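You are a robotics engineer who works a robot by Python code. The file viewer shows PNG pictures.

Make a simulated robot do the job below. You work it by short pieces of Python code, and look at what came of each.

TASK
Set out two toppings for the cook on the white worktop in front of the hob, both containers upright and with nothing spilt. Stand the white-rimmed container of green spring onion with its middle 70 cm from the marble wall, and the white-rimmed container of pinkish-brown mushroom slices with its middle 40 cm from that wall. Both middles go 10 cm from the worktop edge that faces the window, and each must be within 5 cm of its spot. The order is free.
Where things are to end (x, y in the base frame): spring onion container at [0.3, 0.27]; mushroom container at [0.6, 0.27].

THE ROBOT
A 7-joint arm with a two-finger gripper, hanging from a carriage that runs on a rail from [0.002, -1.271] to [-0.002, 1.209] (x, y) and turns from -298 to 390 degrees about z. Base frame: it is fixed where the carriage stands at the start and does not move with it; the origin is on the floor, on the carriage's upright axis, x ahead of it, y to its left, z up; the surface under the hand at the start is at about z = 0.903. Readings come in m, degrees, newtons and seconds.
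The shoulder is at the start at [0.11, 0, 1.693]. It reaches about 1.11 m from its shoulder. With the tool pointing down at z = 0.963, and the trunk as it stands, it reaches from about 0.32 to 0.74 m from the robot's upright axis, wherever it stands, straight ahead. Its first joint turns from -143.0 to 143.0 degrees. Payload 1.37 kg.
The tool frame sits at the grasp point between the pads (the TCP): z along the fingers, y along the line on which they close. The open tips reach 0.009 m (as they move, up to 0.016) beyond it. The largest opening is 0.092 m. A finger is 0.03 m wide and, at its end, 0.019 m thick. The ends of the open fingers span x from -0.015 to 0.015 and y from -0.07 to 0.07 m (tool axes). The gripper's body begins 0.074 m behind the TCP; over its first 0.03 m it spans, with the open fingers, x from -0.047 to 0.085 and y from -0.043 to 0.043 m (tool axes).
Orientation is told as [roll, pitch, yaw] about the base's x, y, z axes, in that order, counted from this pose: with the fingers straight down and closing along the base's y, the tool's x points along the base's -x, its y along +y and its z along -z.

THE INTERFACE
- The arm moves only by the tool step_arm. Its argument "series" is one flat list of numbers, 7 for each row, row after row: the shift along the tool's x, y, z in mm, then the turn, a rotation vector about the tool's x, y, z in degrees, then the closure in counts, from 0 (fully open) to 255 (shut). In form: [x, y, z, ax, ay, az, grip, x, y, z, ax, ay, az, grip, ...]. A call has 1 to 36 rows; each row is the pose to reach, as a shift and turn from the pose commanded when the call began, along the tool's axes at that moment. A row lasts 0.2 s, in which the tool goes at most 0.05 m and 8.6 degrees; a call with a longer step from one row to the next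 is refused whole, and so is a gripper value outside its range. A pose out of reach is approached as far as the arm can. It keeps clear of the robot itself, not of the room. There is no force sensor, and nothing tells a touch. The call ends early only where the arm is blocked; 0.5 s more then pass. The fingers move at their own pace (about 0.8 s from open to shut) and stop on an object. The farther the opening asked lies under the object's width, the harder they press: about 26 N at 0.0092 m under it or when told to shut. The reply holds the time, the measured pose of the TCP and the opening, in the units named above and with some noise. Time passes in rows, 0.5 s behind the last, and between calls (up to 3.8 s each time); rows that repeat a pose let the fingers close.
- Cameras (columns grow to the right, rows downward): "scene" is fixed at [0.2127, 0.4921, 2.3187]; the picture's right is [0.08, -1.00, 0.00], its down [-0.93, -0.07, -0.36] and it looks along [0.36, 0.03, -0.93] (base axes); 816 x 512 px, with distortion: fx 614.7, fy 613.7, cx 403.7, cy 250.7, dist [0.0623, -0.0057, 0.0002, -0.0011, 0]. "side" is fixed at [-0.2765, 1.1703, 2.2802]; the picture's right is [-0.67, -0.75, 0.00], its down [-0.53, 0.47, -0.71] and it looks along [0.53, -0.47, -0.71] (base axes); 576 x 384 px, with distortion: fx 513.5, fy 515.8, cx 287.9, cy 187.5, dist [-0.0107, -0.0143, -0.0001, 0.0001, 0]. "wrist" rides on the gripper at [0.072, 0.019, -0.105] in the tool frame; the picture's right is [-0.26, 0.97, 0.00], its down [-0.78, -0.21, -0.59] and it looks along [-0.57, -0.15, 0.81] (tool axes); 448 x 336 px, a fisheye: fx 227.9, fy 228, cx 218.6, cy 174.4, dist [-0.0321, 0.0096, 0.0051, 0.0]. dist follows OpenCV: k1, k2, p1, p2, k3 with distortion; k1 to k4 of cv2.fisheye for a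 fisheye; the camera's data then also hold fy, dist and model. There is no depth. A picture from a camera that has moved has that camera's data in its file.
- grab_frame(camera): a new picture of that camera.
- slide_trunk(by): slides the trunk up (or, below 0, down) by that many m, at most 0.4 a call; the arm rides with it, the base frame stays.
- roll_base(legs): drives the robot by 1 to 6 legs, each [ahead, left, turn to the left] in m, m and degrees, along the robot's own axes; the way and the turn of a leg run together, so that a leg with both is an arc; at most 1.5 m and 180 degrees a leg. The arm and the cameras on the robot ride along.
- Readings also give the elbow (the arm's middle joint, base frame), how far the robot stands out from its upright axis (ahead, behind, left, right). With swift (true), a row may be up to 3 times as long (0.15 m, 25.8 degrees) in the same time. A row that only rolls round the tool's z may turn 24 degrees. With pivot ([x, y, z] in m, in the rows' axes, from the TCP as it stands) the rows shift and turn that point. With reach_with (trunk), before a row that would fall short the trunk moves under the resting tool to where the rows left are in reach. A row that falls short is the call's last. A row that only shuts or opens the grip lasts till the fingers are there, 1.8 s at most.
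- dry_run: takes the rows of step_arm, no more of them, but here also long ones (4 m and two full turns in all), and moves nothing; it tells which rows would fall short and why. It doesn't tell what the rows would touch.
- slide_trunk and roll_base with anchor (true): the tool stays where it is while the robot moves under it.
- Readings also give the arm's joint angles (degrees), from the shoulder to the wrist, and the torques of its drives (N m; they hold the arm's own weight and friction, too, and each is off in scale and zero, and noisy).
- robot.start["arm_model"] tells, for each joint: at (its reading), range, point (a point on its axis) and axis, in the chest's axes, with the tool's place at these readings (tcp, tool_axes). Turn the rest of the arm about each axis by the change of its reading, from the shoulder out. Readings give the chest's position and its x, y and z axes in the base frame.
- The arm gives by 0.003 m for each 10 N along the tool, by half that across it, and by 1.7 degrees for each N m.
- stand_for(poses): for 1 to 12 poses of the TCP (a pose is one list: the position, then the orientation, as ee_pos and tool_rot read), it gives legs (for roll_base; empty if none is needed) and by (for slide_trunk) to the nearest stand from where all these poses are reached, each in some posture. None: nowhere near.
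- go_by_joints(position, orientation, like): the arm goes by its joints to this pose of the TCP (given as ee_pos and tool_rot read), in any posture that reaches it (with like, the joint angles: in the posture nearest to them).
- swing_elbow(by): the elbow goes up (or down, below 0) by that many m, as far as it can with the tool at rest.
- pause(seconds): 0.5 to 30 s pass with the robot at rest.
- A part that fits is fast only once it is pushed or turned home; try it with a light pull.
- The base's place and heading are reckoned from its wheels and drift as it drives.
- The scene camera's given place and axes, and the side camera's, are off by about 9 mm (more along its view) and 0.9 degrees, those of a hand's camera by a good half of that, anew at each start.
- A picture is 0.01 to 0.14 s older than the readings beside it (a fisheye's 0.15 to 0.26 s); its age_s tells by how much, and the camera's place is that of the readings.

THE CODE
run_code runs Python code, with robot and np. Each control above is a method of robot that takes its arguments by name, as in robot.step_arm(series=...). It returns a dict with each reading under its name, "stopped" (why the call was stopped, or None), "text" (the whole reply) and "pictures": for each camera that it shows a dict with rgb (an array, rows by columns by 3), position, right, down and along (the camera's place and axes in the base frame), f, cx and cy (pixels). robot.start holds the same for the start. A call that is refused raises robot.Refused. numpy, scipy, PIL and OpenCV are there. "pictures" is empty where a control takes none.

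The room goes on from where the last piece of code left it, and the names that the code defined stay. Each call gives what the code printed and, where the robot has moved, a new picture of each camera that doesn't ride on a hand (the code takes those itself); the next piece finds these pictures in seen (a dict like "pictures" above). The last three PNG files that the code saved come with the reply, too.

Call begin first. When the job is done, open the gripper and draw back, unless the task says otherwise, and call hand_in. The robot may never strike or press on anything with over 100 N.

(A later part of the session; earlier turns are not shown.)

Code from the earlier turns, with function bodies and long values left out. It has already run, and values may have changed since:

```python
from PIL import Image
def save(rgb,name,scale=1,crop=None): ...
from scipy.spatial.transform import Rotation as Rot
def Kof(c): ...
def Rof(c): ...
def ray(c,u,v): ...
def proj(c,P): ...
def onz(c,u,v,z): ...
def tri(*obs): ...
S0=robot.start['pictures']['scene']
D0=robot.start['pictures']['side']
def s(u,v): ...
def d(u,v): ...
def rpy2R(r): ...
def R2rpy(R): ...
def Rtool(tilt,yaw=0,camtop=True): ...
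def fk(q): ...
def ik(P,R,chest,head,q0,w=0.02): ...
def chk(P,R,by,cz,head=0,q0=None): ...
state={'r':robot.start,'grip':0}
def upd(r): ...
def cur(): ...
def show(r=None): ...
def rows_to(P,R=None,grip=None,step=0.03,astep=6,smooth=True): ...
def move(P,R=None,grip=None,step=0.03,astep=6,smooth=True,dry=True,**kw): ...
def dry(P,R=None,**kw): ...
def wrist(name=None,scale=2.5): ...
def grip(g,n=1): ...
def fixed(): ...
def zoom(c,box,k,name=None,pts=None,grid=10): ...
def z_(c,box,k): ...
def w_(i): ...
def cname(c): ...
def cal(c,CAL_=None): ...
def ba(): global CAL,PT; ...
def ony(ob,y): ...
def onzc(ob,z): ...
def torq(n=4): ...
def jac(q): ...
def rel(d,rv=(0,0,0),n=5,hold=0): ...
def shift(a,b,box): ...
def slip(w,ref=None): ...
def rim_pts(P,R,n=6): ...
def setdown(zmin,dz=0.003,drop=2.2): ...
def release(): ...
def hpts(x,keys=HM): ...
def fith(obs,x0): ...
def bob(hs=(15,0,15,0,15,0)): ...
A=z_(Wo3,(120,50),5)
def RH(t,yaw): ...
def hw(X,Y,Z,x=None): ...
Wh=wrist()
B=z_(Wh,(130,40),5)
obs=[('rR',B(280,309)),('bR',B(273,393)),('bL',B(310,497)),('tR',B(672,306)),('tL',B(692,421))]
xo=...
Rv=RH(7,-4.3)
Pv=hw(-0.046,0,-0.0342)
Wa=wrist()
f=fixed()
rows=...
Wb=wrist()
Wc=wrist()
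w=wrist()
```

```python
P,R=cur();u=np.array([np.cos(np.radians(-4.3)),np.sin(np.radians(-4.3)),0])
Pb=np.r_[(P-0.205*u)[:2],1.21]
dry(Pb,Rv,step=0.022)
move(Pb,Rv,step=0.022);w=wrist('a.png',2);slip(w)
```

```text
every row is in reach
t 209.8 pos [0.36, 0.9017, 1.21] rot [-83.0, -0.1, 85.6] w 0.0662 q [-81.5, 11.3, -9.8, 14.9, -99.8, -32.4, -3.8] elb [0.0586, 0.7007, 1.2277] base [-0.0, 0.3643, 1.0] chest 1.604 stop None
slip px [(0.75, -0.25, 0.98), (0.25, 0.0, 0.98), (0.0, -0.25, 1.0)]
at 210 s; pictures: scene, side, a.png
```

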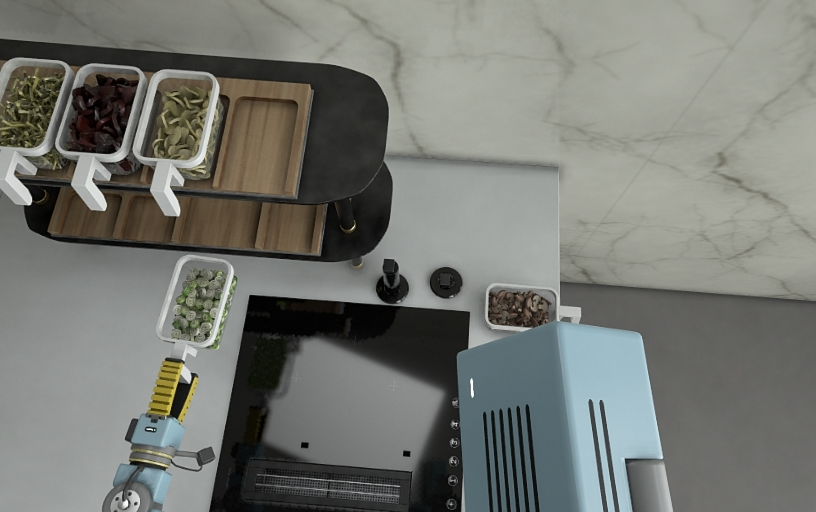

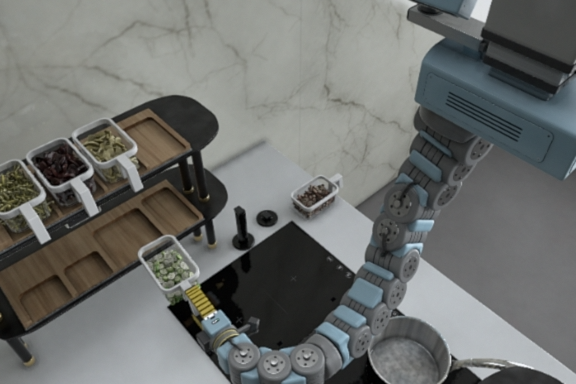

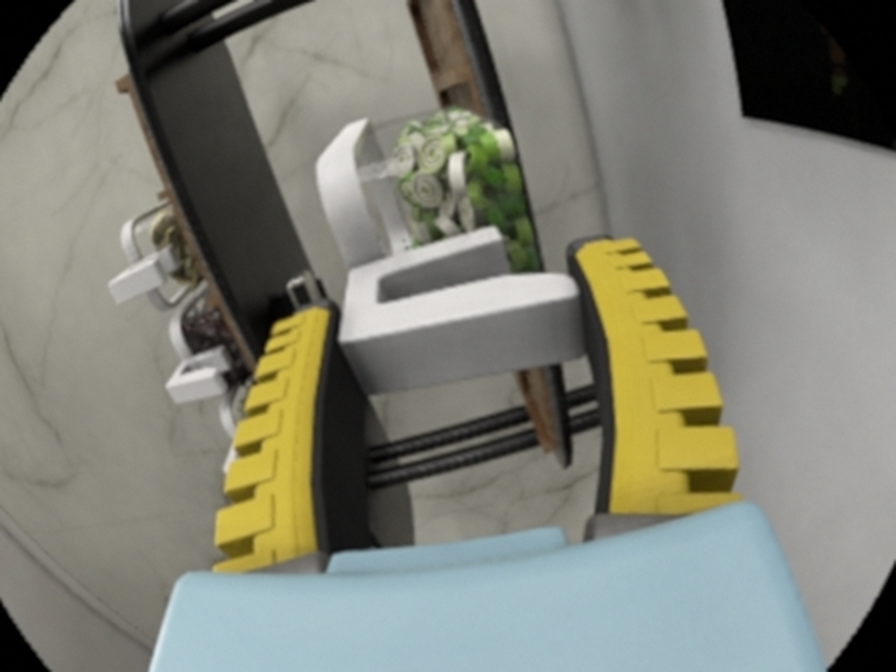

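```python
upd(robot.roll_base(legs=[[0,-0.87,0]]));show();slip(wrist())
for yaw,P in ((30,(0.34,0.09,1.20)),(60,(0.32,0.12,1.19)),(90,(0.30,0.135,1.18))):
    t=robot.dry_run(series=rows_to(P,RH(7,yaw),step=0.025,astep=5))['text']
    if 'every row' not in t: print(t);break
    r=move(P,RH(7,yaw),step=0.025,astep=5);slip(wrist())
    if r['stopped'] or abs(r['joint angles'][6])>150 or abs(r['joint angles'][4])>150: break
wrist('a.png',2);None
```

```text
t 214.5 pos [0.3604, 0.033, 1.2094] rot [-83.1, -0.2, 85.6] w 0.0662 q [-81.5, 11.3, -9.8, 14.9, -99.8, -32.4, -3.8] elb [0.0627, -0.1688, 1.2273] base [0.0009, -0.5065, 0.8] chest 1.6038 stop None
slip px [(0.75, -0.5, 0.98), (0.25, 0.0, 0.98), (0.0, -0.5, 0.99)]
t 217.2 pos [0.3384, 0.0887, 1.1998] rot [-82.9, 0.3, 120.0] w 0.0662 q [-77.4, 5.4, -12.2, 21.3, -95.9, -17.9, -20.7] elb [0.0583, -0.2504, 1.1923] base [0.0009, -0.5068, 0.8] chest 1.6038 stop None
slip px [(0.75, -3.75, 0.9), (1.25, -1.0, 0.92), (0.25, -0.25, 0.94)]
t 219.6 pos [0.3222, 0.1196, 1.1901] rot [-83.2, -0.2, 150.2] w 0.0662 q [-68.7, 2.4, -9.5, 24.7, -36.4, -7.7, -73.5] elb [0.1084, -0.3, 1.1705] base [0.0009, -0.5068, 0.8] chest 1.6042 stop None
slip px [(14.0, 2.0, 0.5), (0.75, -1.5, 0.84), (0.25, 0.0, 0.88)]
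t 222.0 pos [0.2973, 0.1348, 1.1799] rot [-82.9, 0.1, 179.9] w 0.0662 q [-98.0, 0.3, 28.9, 20.4, 28.7, -1.3, -60.6] elb [0.3007, -0.3426, 1.2272] base [0.0009, -0.5068, 0.8] chest 1.6042 stop None
slip px [(13.25, -5.75, 0.36), (0.5, -2.0, 0.69), (-0.25, -1.5, 0.8)]
at 222 s; pictures: scene, side, a.png
```

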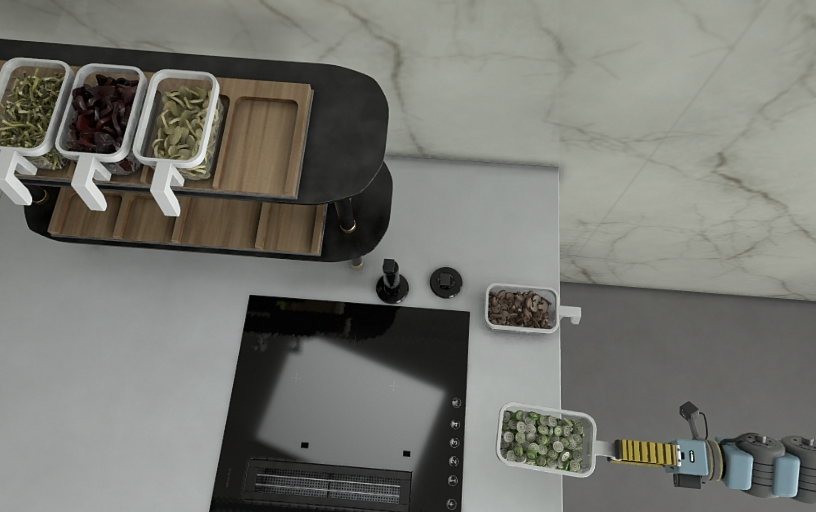

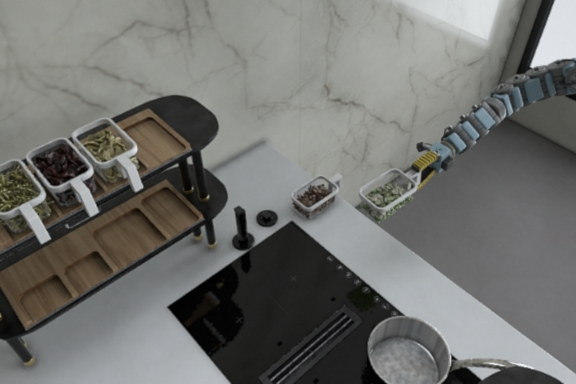

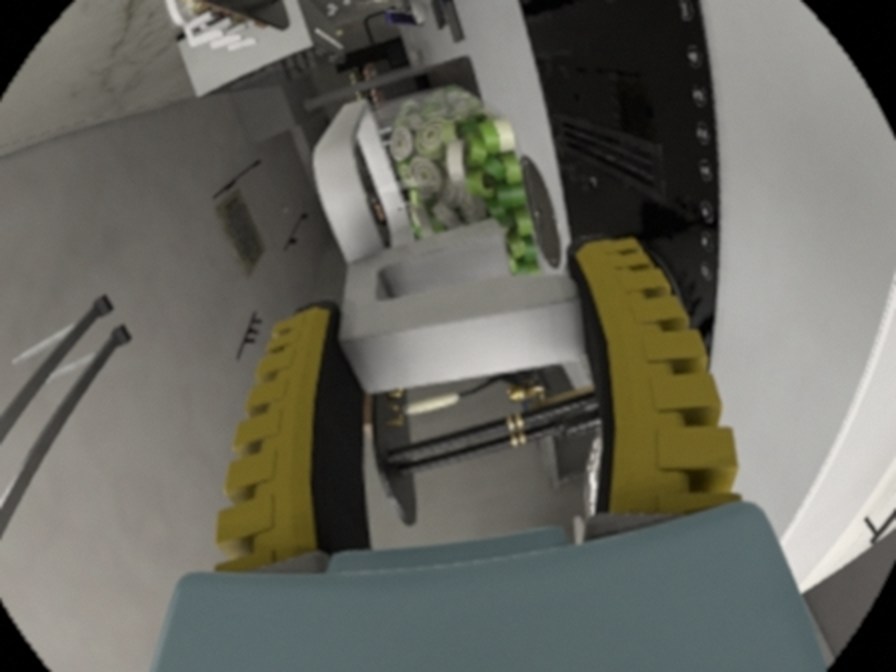

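```python
upd(robot.slide_trunk(by=-0.19));show()
P,R=cur();f=fixed();w=wrist()
def rimpts(c,yaw,z):
    L=[(t,s*0.051,0) for t in np.linspace(-.06,.06,6) for s in (-1,1)]+[(s*.081,t,0) for t in (-.03,0,.03) for s in (-1,1)]
    return np.array([c[0],c[1],z])+Rot.from_euler('z',yaw,degrees=True).apply(L)
c=P[:2]+0.127*np.array([np.cos(np.radians(86)),np.sin(np.radians(86))]);print(c)
zoom(cal(f['scene']),(460,380,660,490),6,'a.png',pts=rimpts(c,86,P[2]+0.035))
zoom(cal(f['side']),(330,180,470,290),7,'b.png',pts=rimpts(c,86,P[2]+0.035))
zoom(cal(w),(0,0,448,336),3,'c.png',pts=[(x,0.161,0.9) for x in np.arange(0.1,0.5,0.03)],grid=0)
```

```text
t 225.2 pos [0.3008, 0.1355, 0.9899] rot [-83.0, 0.1, 179.9] w 0.0662 q [-108.1, -1.8, 34.3, 18.6, -59.9, -2.0, 41.3] elb [0.3149, -0.3346, 1.0603] base [0.0009, -0.5068, 0.8] chest 1.4143 stop None
[0.3097 0.2622]
at 225 s; pictures: scene, side, a.png, b.png, c.png
```

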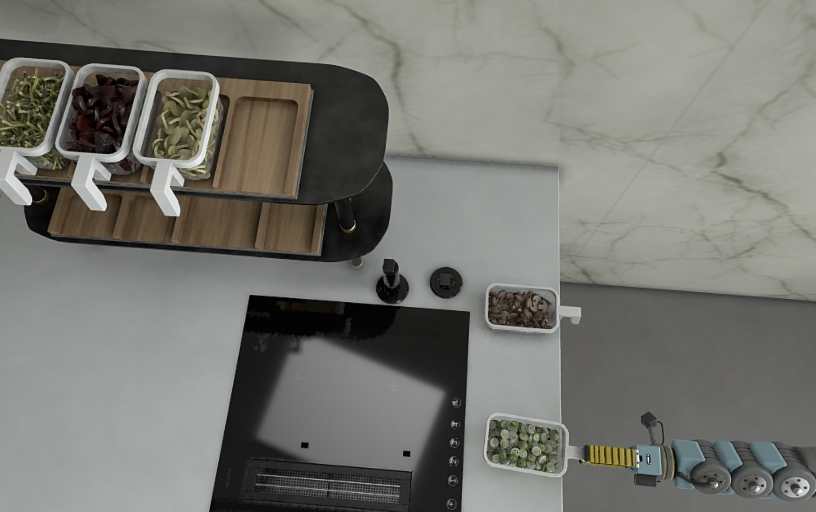

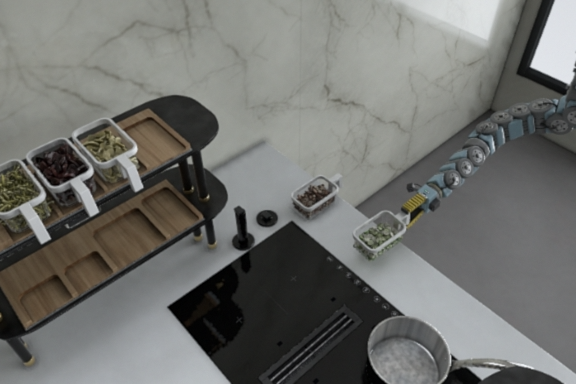

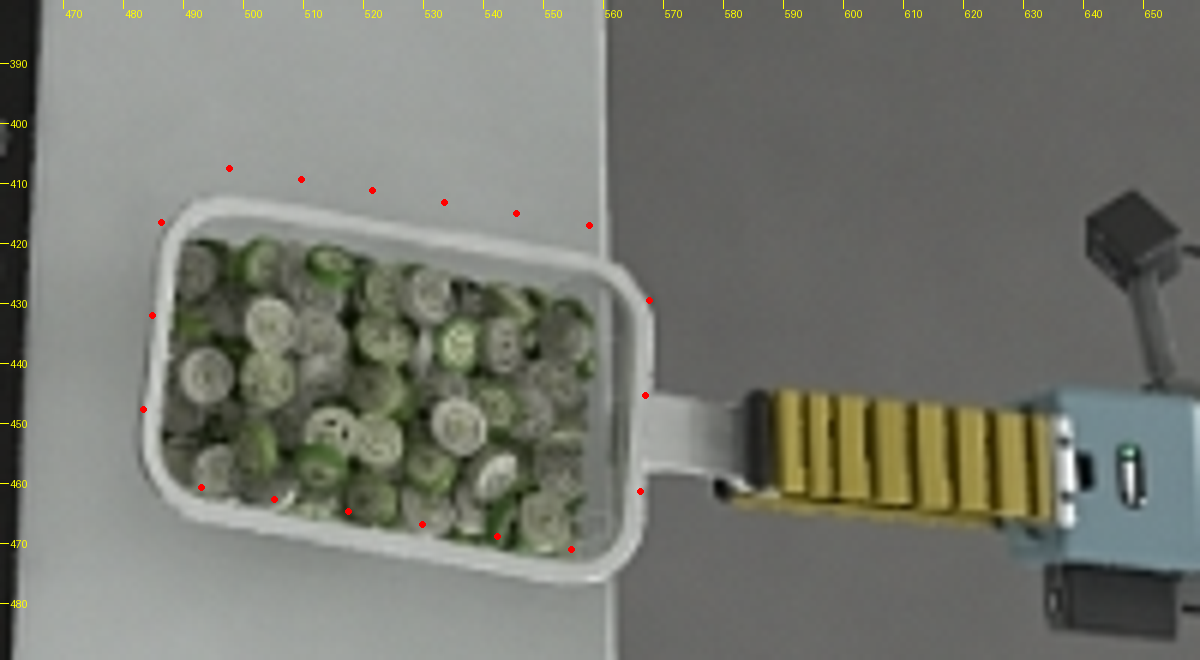

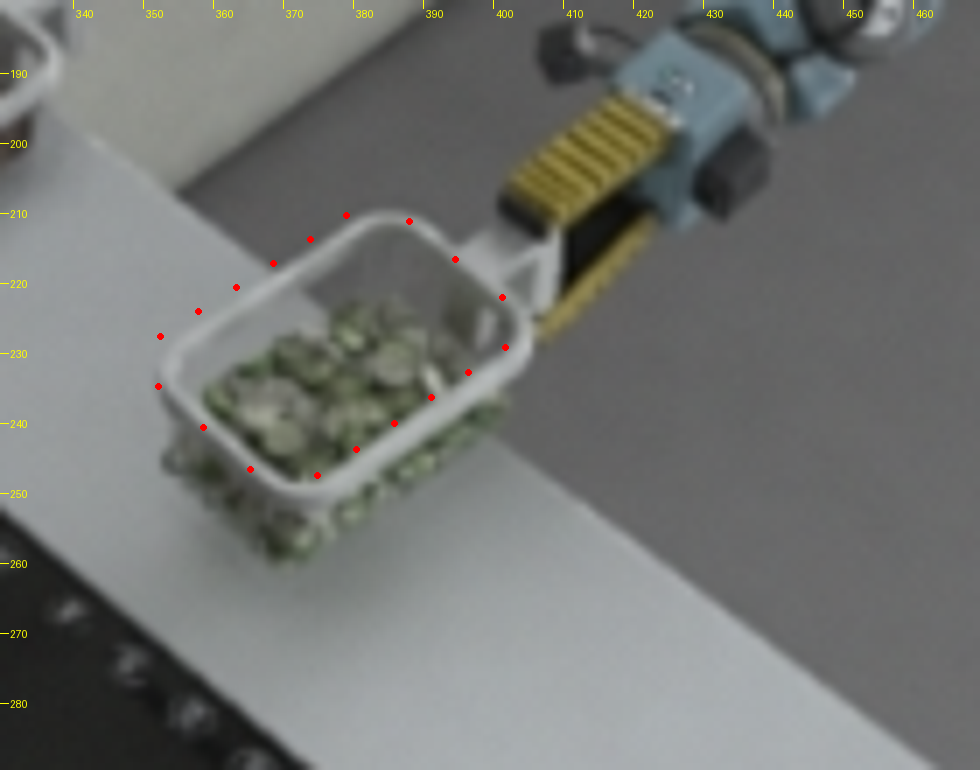

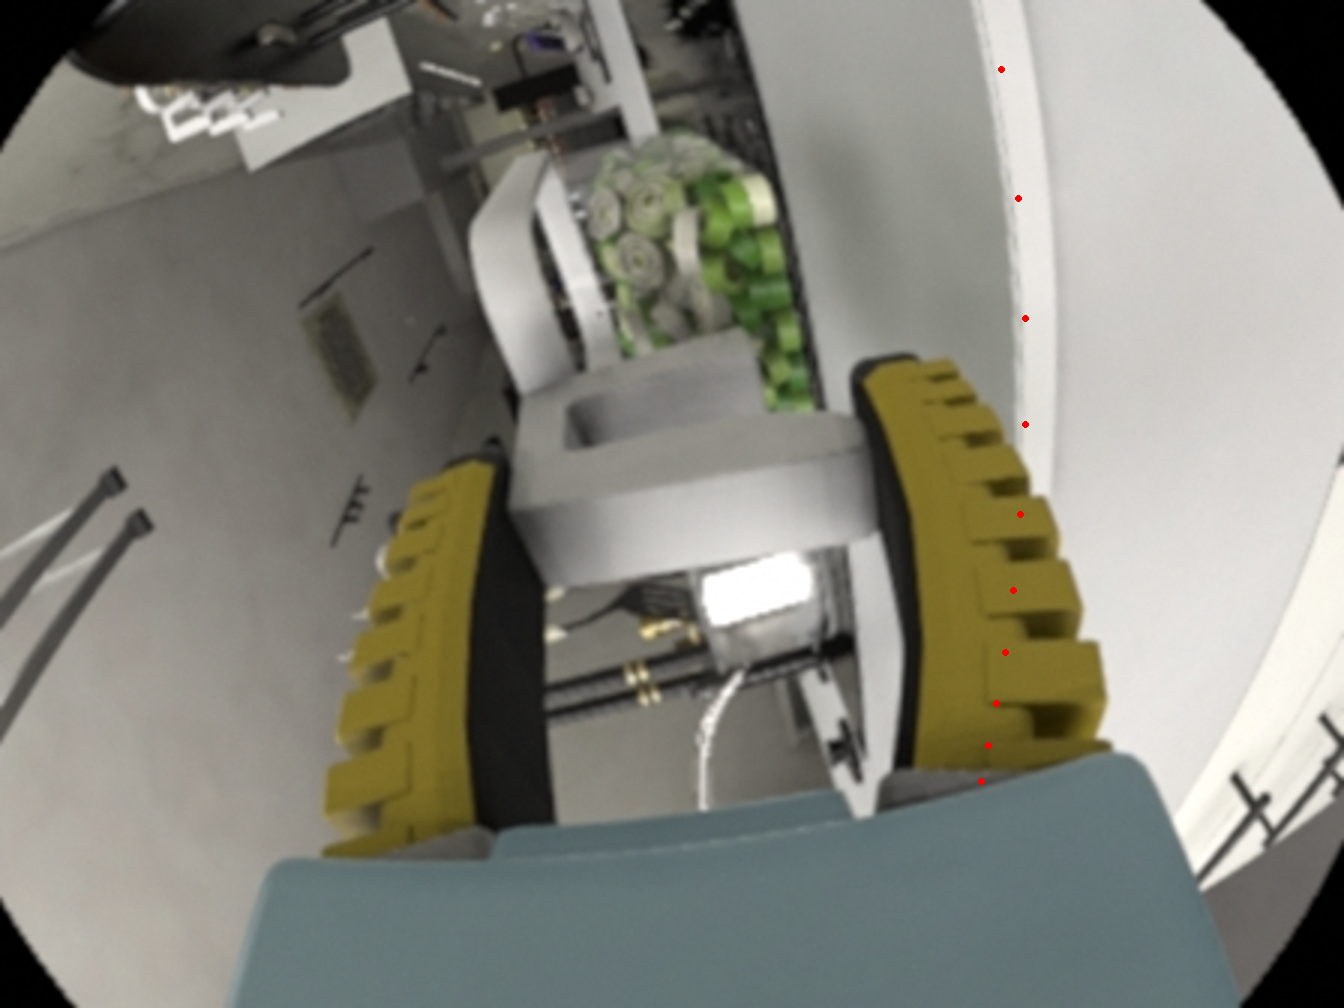

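```python
R94=RH(7,94)
move((0.308,0.137,0.958),R94,step=0.008,astep=1.5);print(state['r']['joint torques'])
Wp=wrist()
setdown(0.9465,dz=0.0025,drop=3.0)
w=wrist();slip(w,Wp)
Image.fromarray(np.hstack([zoom(x,(130,20,370,220),4) for x in (Wp,w)])).save('a.png')
```

```text
t 226.9 pos [0.3054, 0.1371, 0.9572] rot [-83.0, -0.2, -176.1] w 0.0662 q [-87.9, 2.7, 21.1, 18.9, -66.2, 5.0, 16.9] elb [0.2879, -0.3356, 0.9995] base [0.0009, -0.5068, 0.8] chest 1.4135 stop None
[-0.51, 18.63, 7.14, 12.48, 0.84, -1.34, -0.01]
[0.3066, 0.1363, 0.9558] [-0.72 -0.46 -0.17 -0.31  0.02  0.22  0.06]
[0.3045, 0.1356, 0.9527] [ 0.02  0.16 -0.55  0.09  0.08  0.13 -0.06]
[0.3074, 0.1374, 0.9502] [-0.68  0.54 -0.53  0.22  0.1   0.5   0.04]
[0.3058, 0.1374, 0.9478] [-0.66  0.33 -0.47 -0.29  0.12  0.15  0.08]
[0.3068, 0.1362, 0.9449] [-0.21  0.38 -2.24 -0.38  0.04  1.2  -0.08]
slip px [(-0.25, 0.0, 0.98), (-0.5, -1.0, 0.94), (0.0, -0.25, 1.0)]
at 231 s; pictures: scene, side, a.png
```

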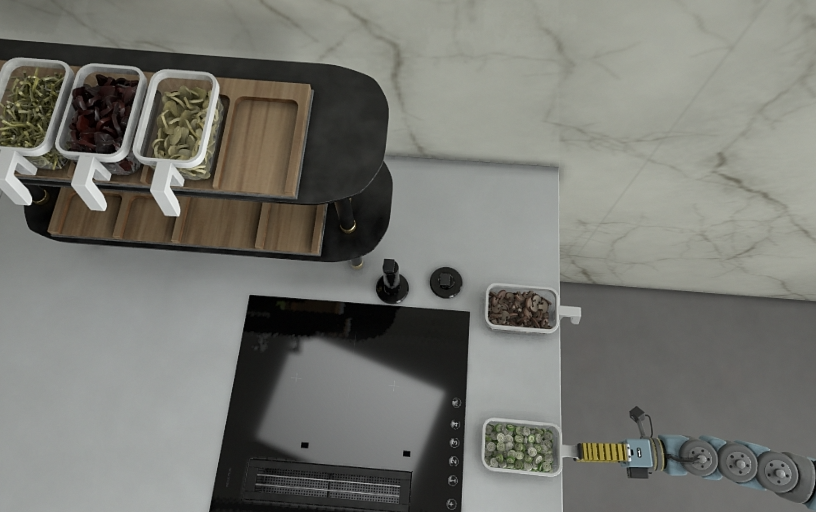

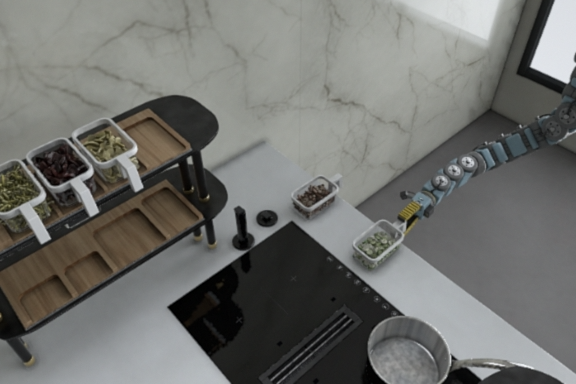

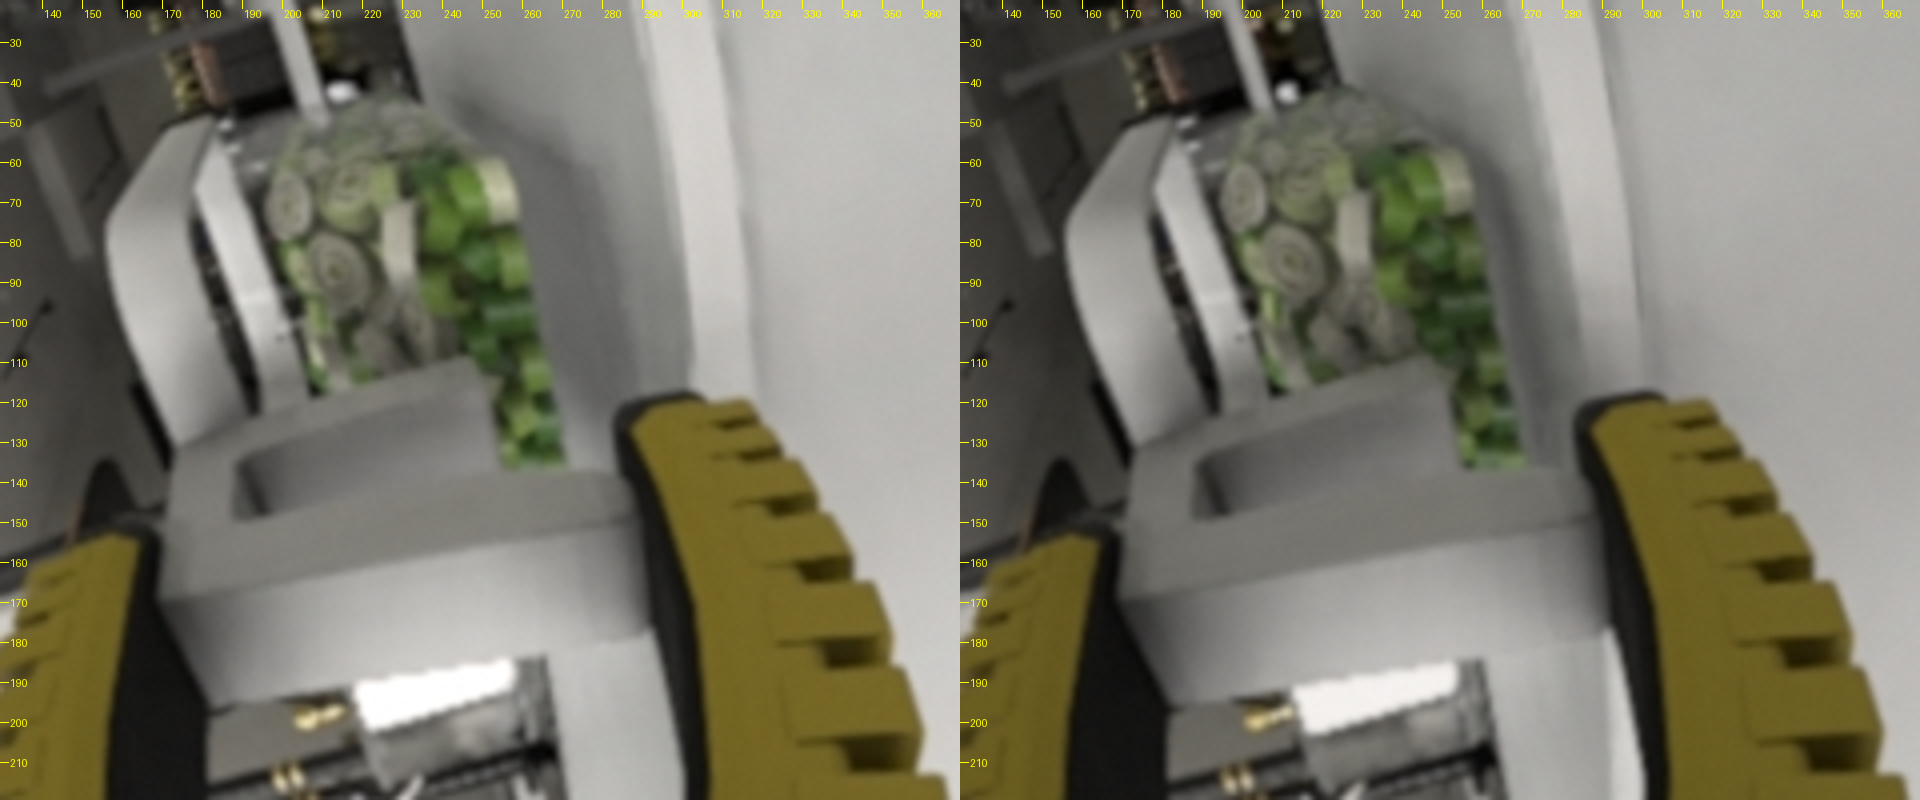

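```python
Tb=torq(2)[0];print(Tb)
r=rel((0,0,-0.002),n=2);print(torq(2)[0]-Tb)
```

```text
[-1.105 16.93   6.075 10.99   0.81  -0.845 -0.01 ]
t 232.4 pos [0.3071, 0.1368, 0.9449] rot [-83.4, -0.4, -176.0] w 0.0662 q [-84.1, 3.4, 17.8, 18.5, -66.8, 6.1, 10.6] elb [0.2804, -0.3338, 0.9865] base [0.0009, -0.5068, 0.8] chest 1.4135 stop None
[-0.04  -1.955 -0.25  -2.1   -0.095  0.13   0.045]
at 233 s; pictures: scene, side
```

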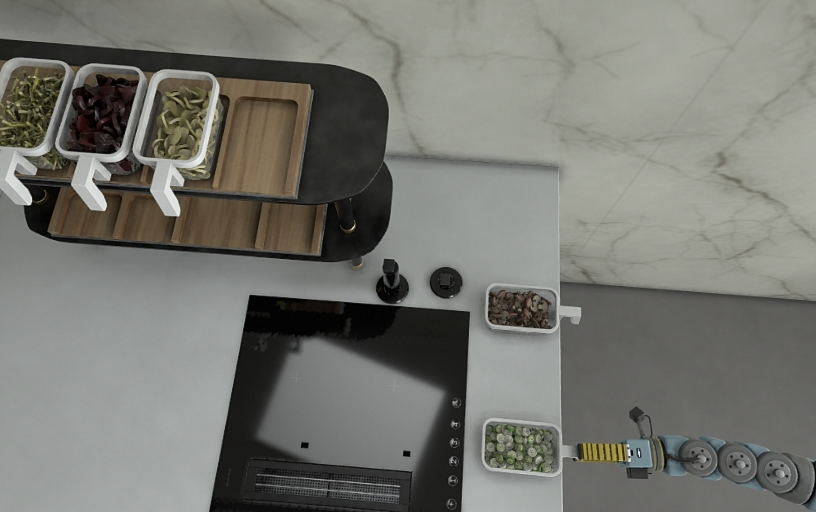

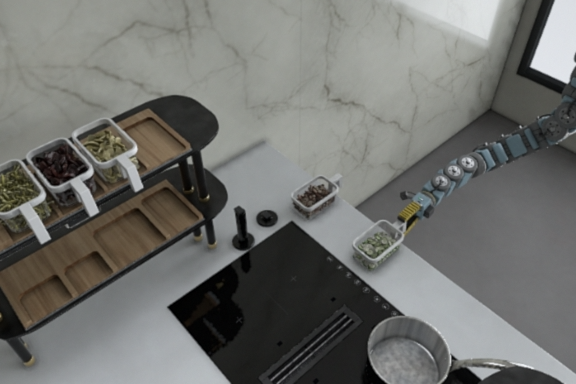

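```python
Wp=wrist();rows=[]
for g in (120,100,90,80,70,55,40,25,25): rows+=[0,0,0,0,0,0,g]
state['grip']=25;upd(robot.step_arm(series=rows));show()
w=wrist();slip(w,Wp)
P,R=cur()
move(P+[0.004,-0.07,0.002],None,step=0.015)
w2=wrist()
Image.fromarray(np.hstack([zoom(x,(130,20,370,220),4) for x in (w,w2)])).save('a.png')
```

```text
t 235.8 pos [0.3064, 0.1366, 0.9441] rot [-83.3, -0.3, -176.1] w 0.0831 q [-84.5, 3.3, 18.0, 18.5, -66.8, 6.0, 11.0] elb [0.2764, -0.3355, 0.984] base [0.0009, -0.5068, 0.8] chest 1.4135 stop None
slip px [(-0.5, 1.0, 0.9), (2.25, -0.5, 0.98), (10.0, 14.0, 0.76)]
t 237.8 pos [0.3113, 0.0651, 0.9461] rot [-83.2, -0.2, -176.2] w 0.0831 q [-79.3, -0.4, 20.9, 22.1, -65.1, 5.1, 15.9] elb [0.292, -0.4062, 0.9879] base [0.0009, -0.5068, 0.8] chest 1.4139 stop None
at 238 s; pictures: scene, side, a.png
```

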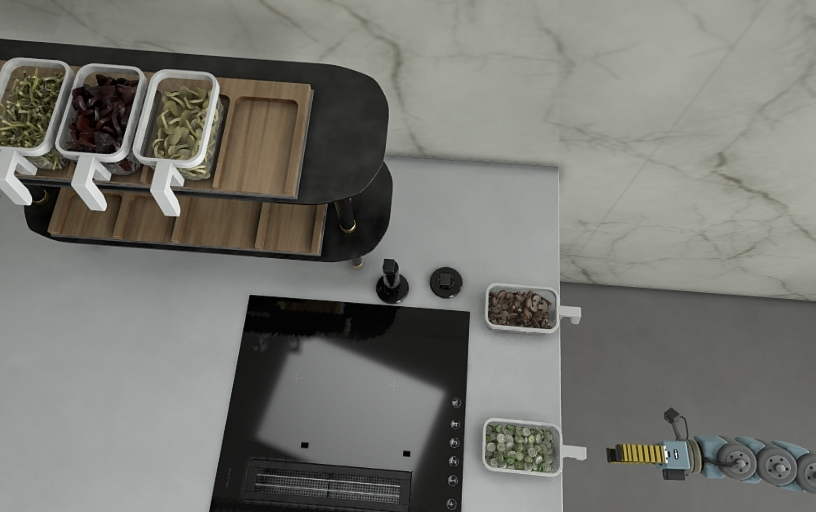

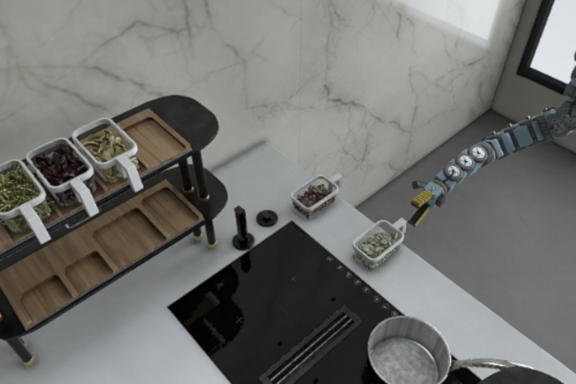

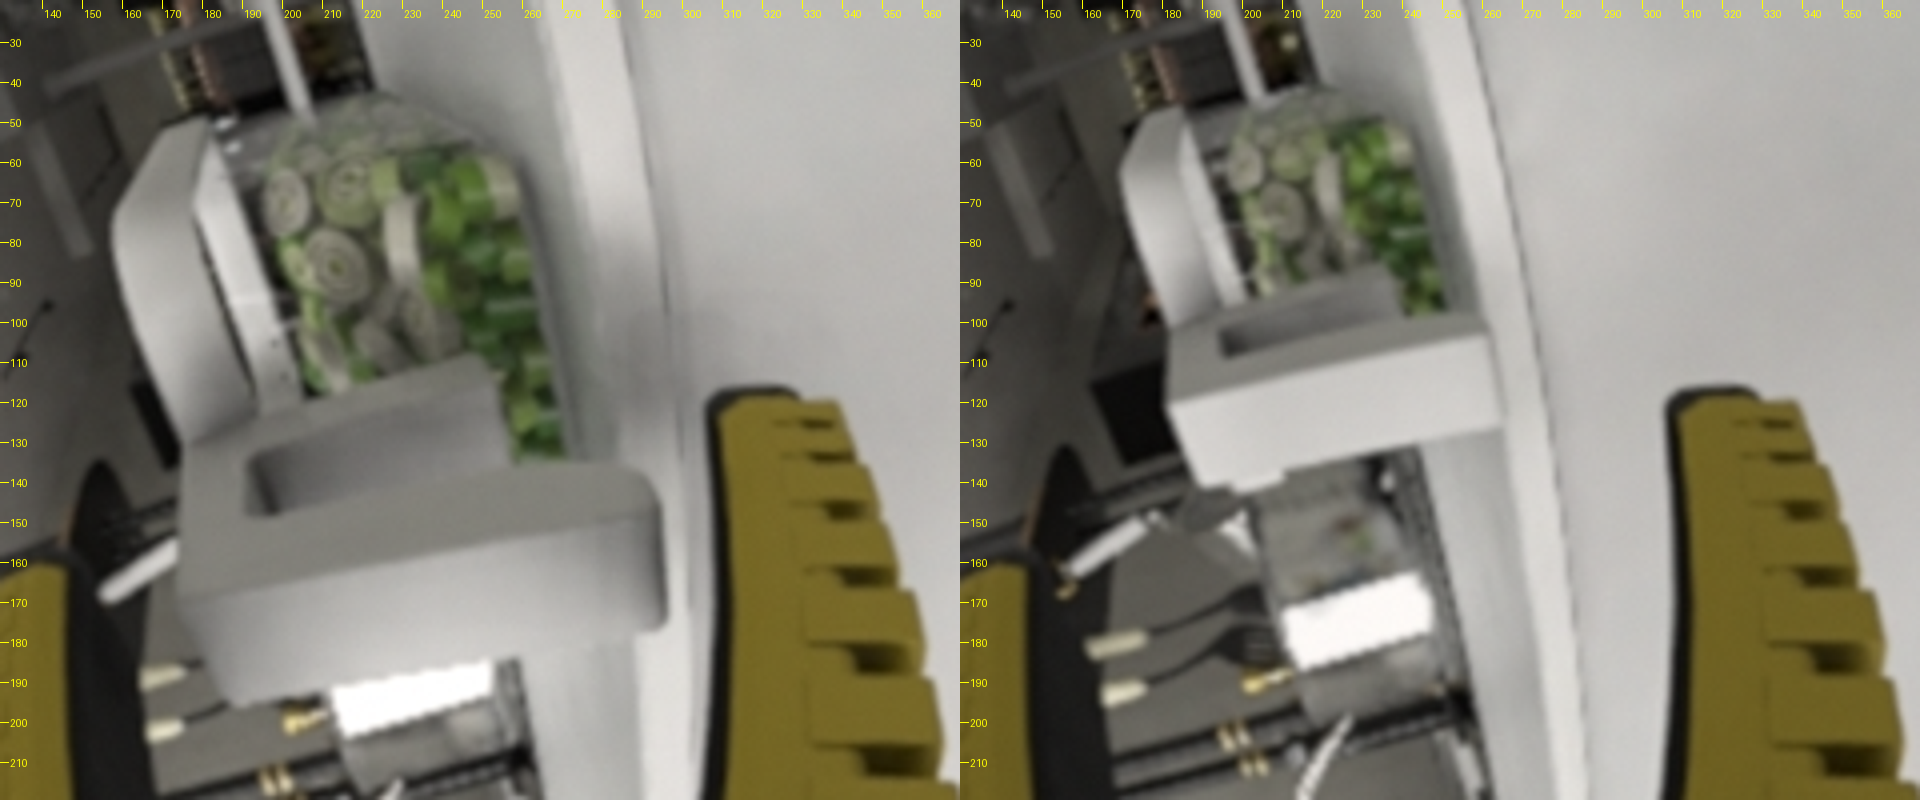

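```python
upd(robot.roll_base(legs=[[0,-0.08,0]]));grip(0);upd(robot.slide_trunk(by=0.2));upd(robot.pause(seconds=3));show()
f=fixed();sc=cal(f['scene'])
res={}
for n,cs in {'mush':[(485,307),(559,311),(522,284),(521,330)],'onion':[(481.5,446),(561.5,449),(523,419),(521,474)]}.items():
    p=np.array([onz(sc,u,v,0.98) for u,v in cs]);res[n]=(p[2:,0].mean(),p[:2,1].mean());print(n,res[n],'from wall',0.995-res[n][0],'from edge',res[n][1]-0.162)
zoom(sc,(420,260,620,500),5,'a.png',pts=np.vstack([rimpts(res[n],90,0.98) for n in res]+[[(0.3,0.27,0.98),(0.6,0.27,0.98)]]))
Image.fromarray(np.vstack([S0['rgb'],f['scene']['rgb']])).resize((1224,1536),Image.LANCZOS).save('b.png')
Image.fromarray(np.vstack([D0['rgb'],f['side']['rgb']])).resize((1152,1536),Image.LANCZOS).save('c.png')
```

```text
t 239.6 pos [0.3102, -0.0125, 0.946] rot [-83.2, -0.3, -176.1] w 0.0922 q [-79.2, -0.4, 20.8, 22.1, -65.1, 5.1, 15.8] elb [0.2928, -0.4881, 0.9872] base [0.0017, -0.5895, 1.1] chest 1.415 stop None
t 245.5 pos [0.3111, -0.0119, 1.1457] rot [-83.2, -0.3, -176.1] w 0.0922 q [-79.1, -0.4, 21.0, 22.2, -65.9, 5.1, 16.9] elb [0.2938, -0.4904, 1.1875] base [0.0017, -0.5896, 1.1] chest 1.6121 stop None
mush (np.float64(0.592314987448707), np.float64(0.2642388456589111)) from wall 0.40268501255129296 from edge 0.10223884565891109
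onion (np.float64(0.2979687226383974), np.float64(0.2628646766845427)) from wall 0.6970312773616025 from edge 0.10086467668454271
at 246 s; pictures: scene, side, a.png, b.png, c.png
```

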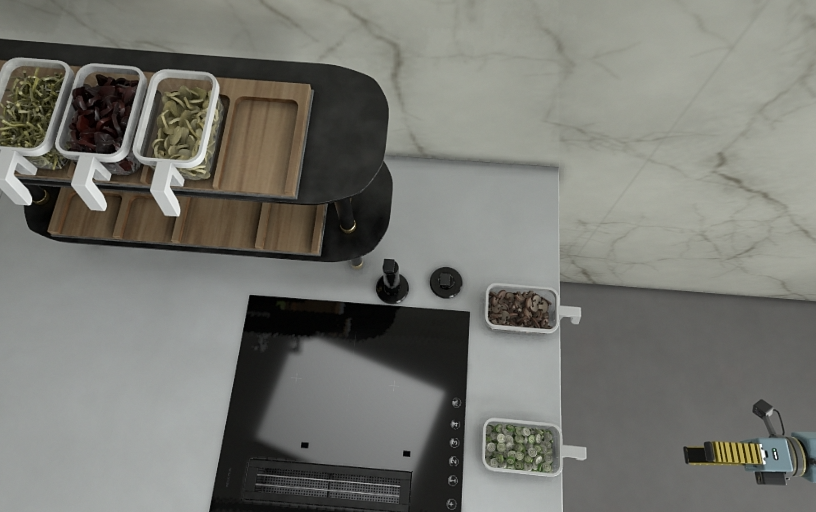

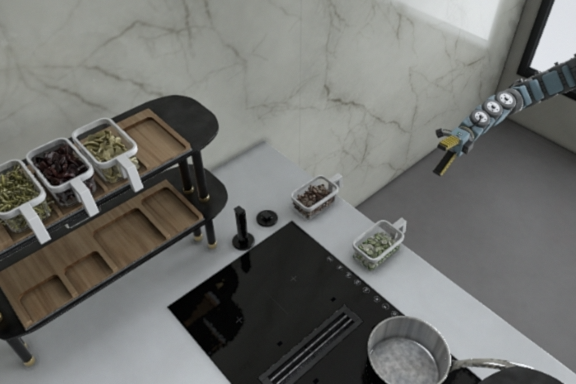

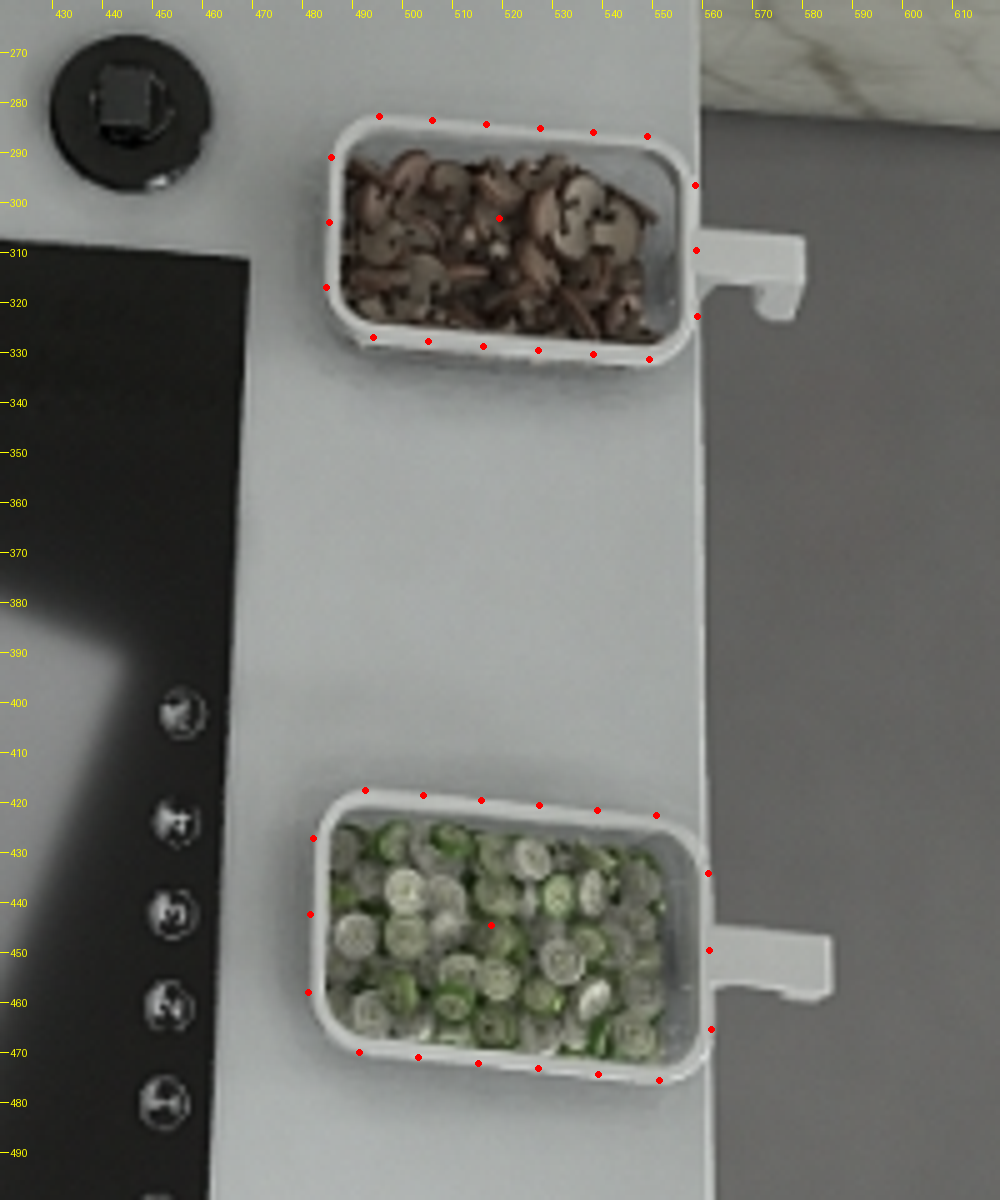

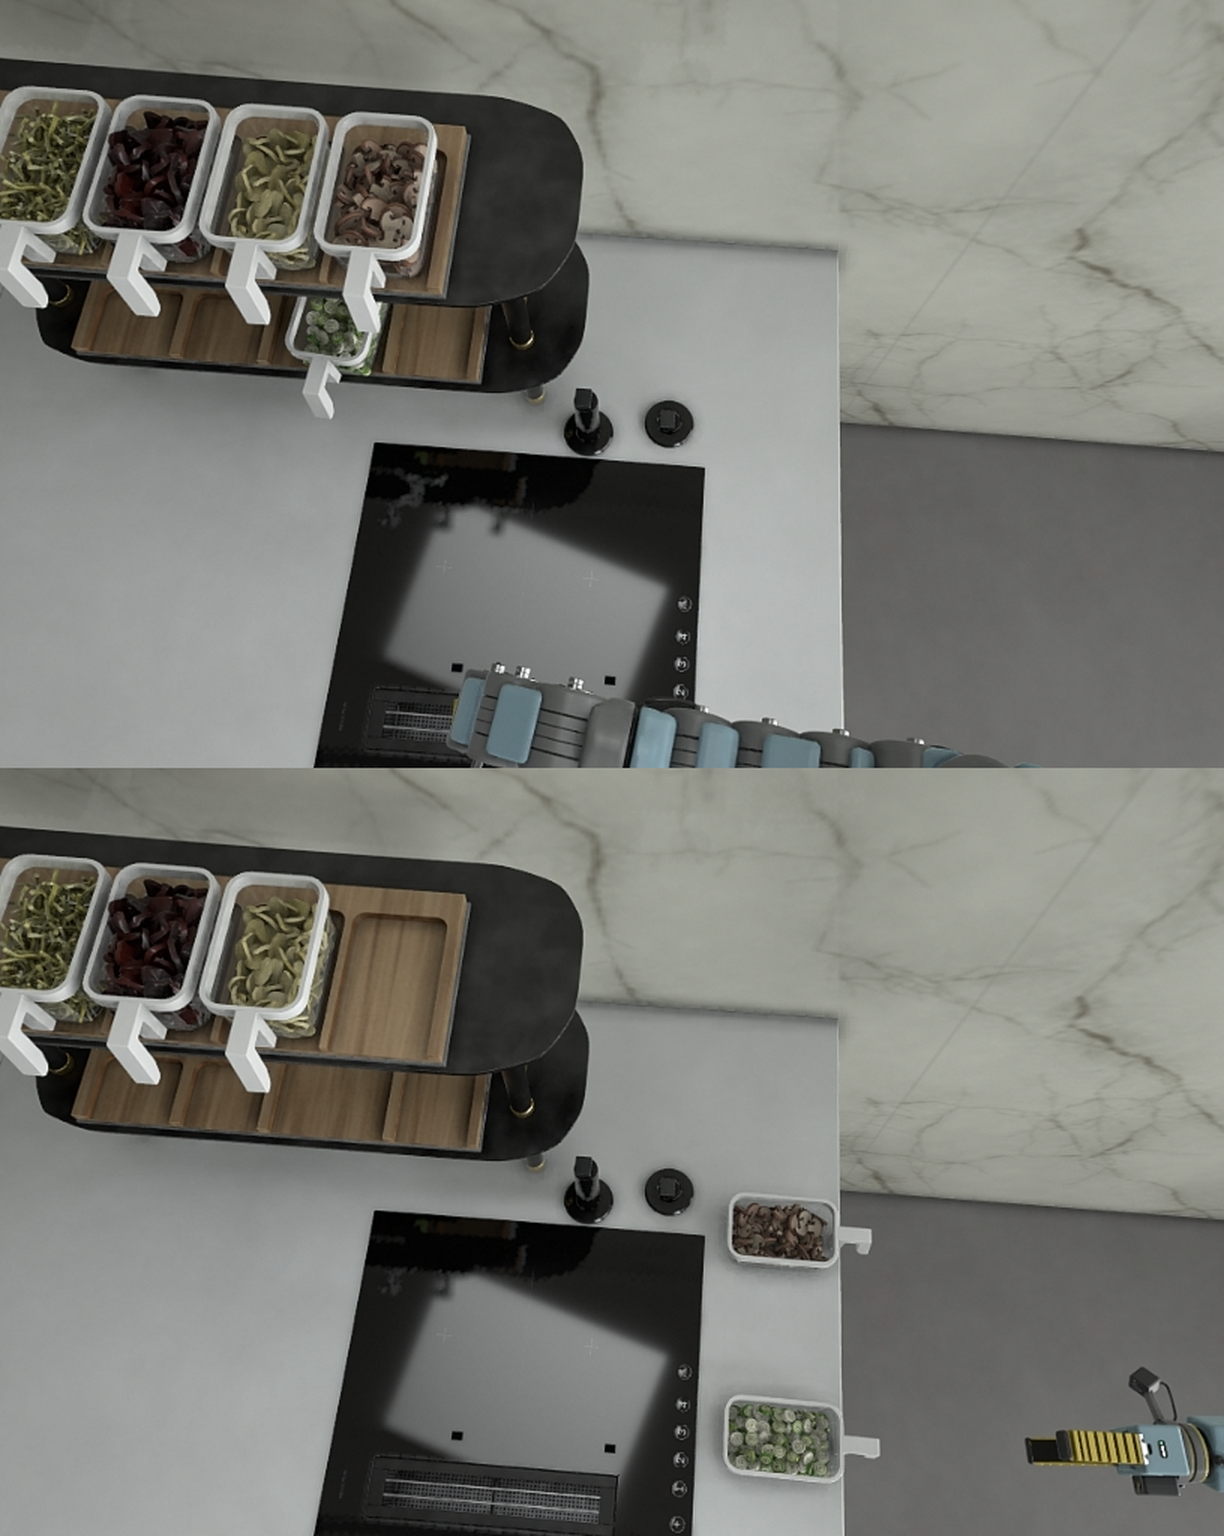

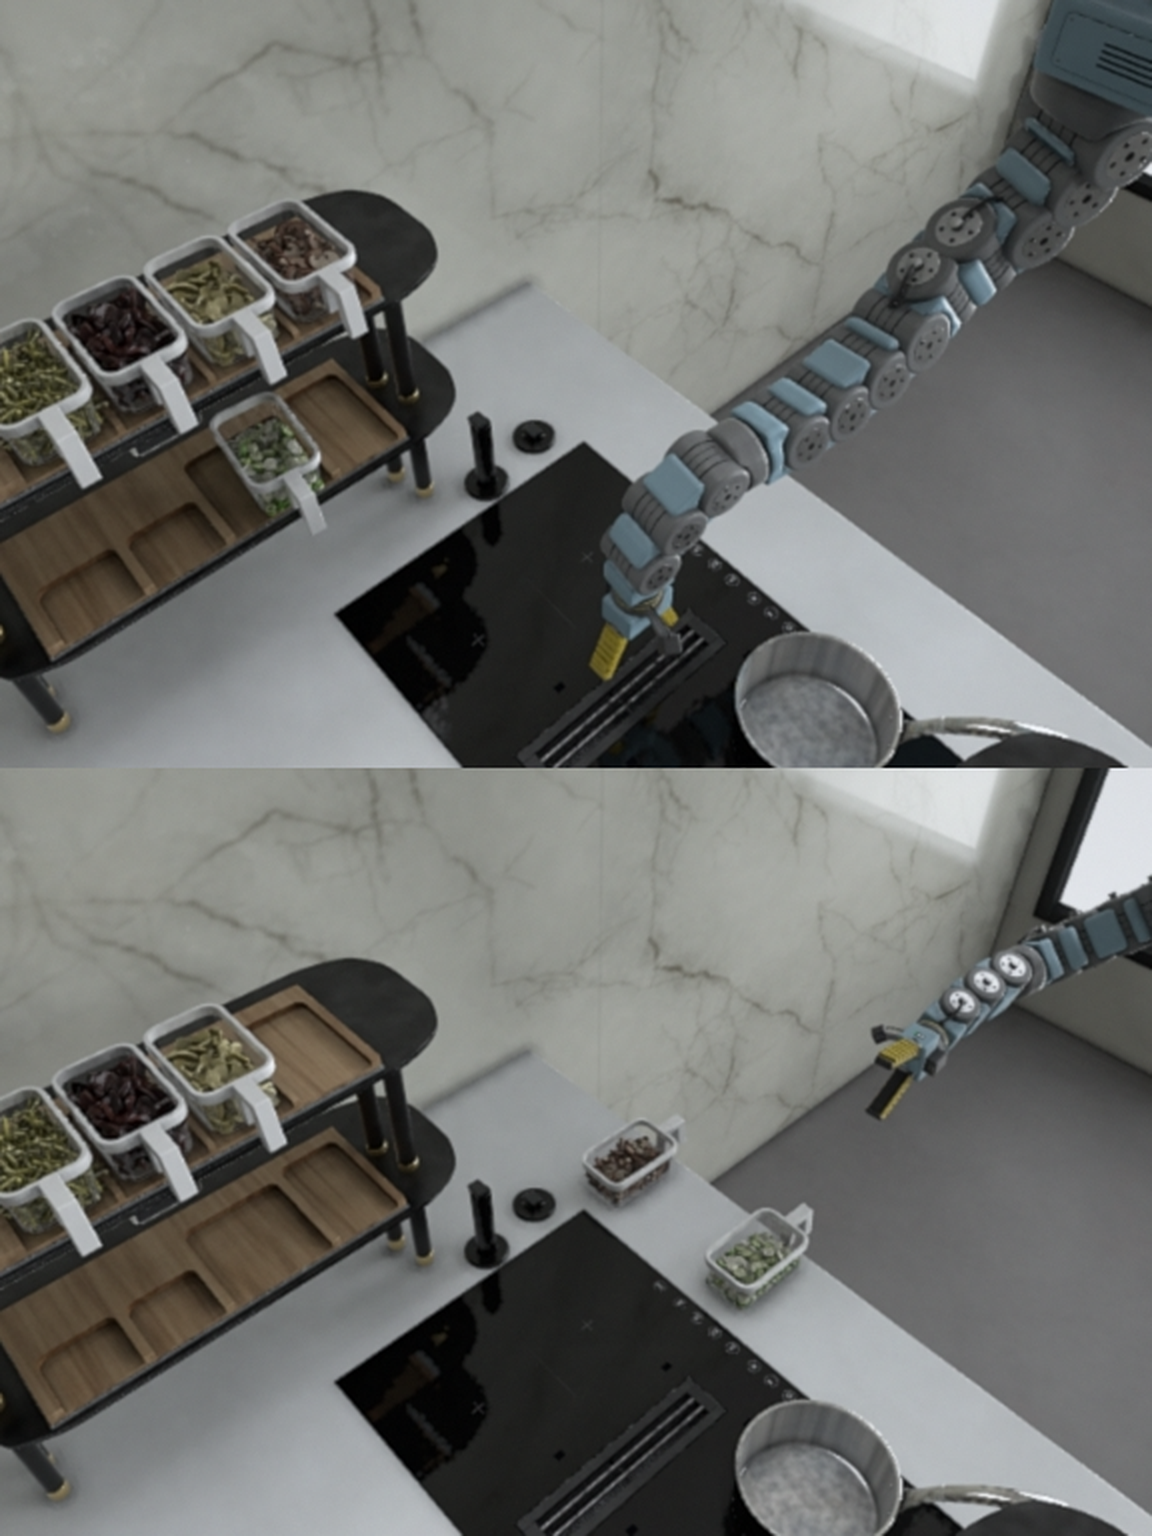

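Request:
hand_in()

```text
Handed in.
```

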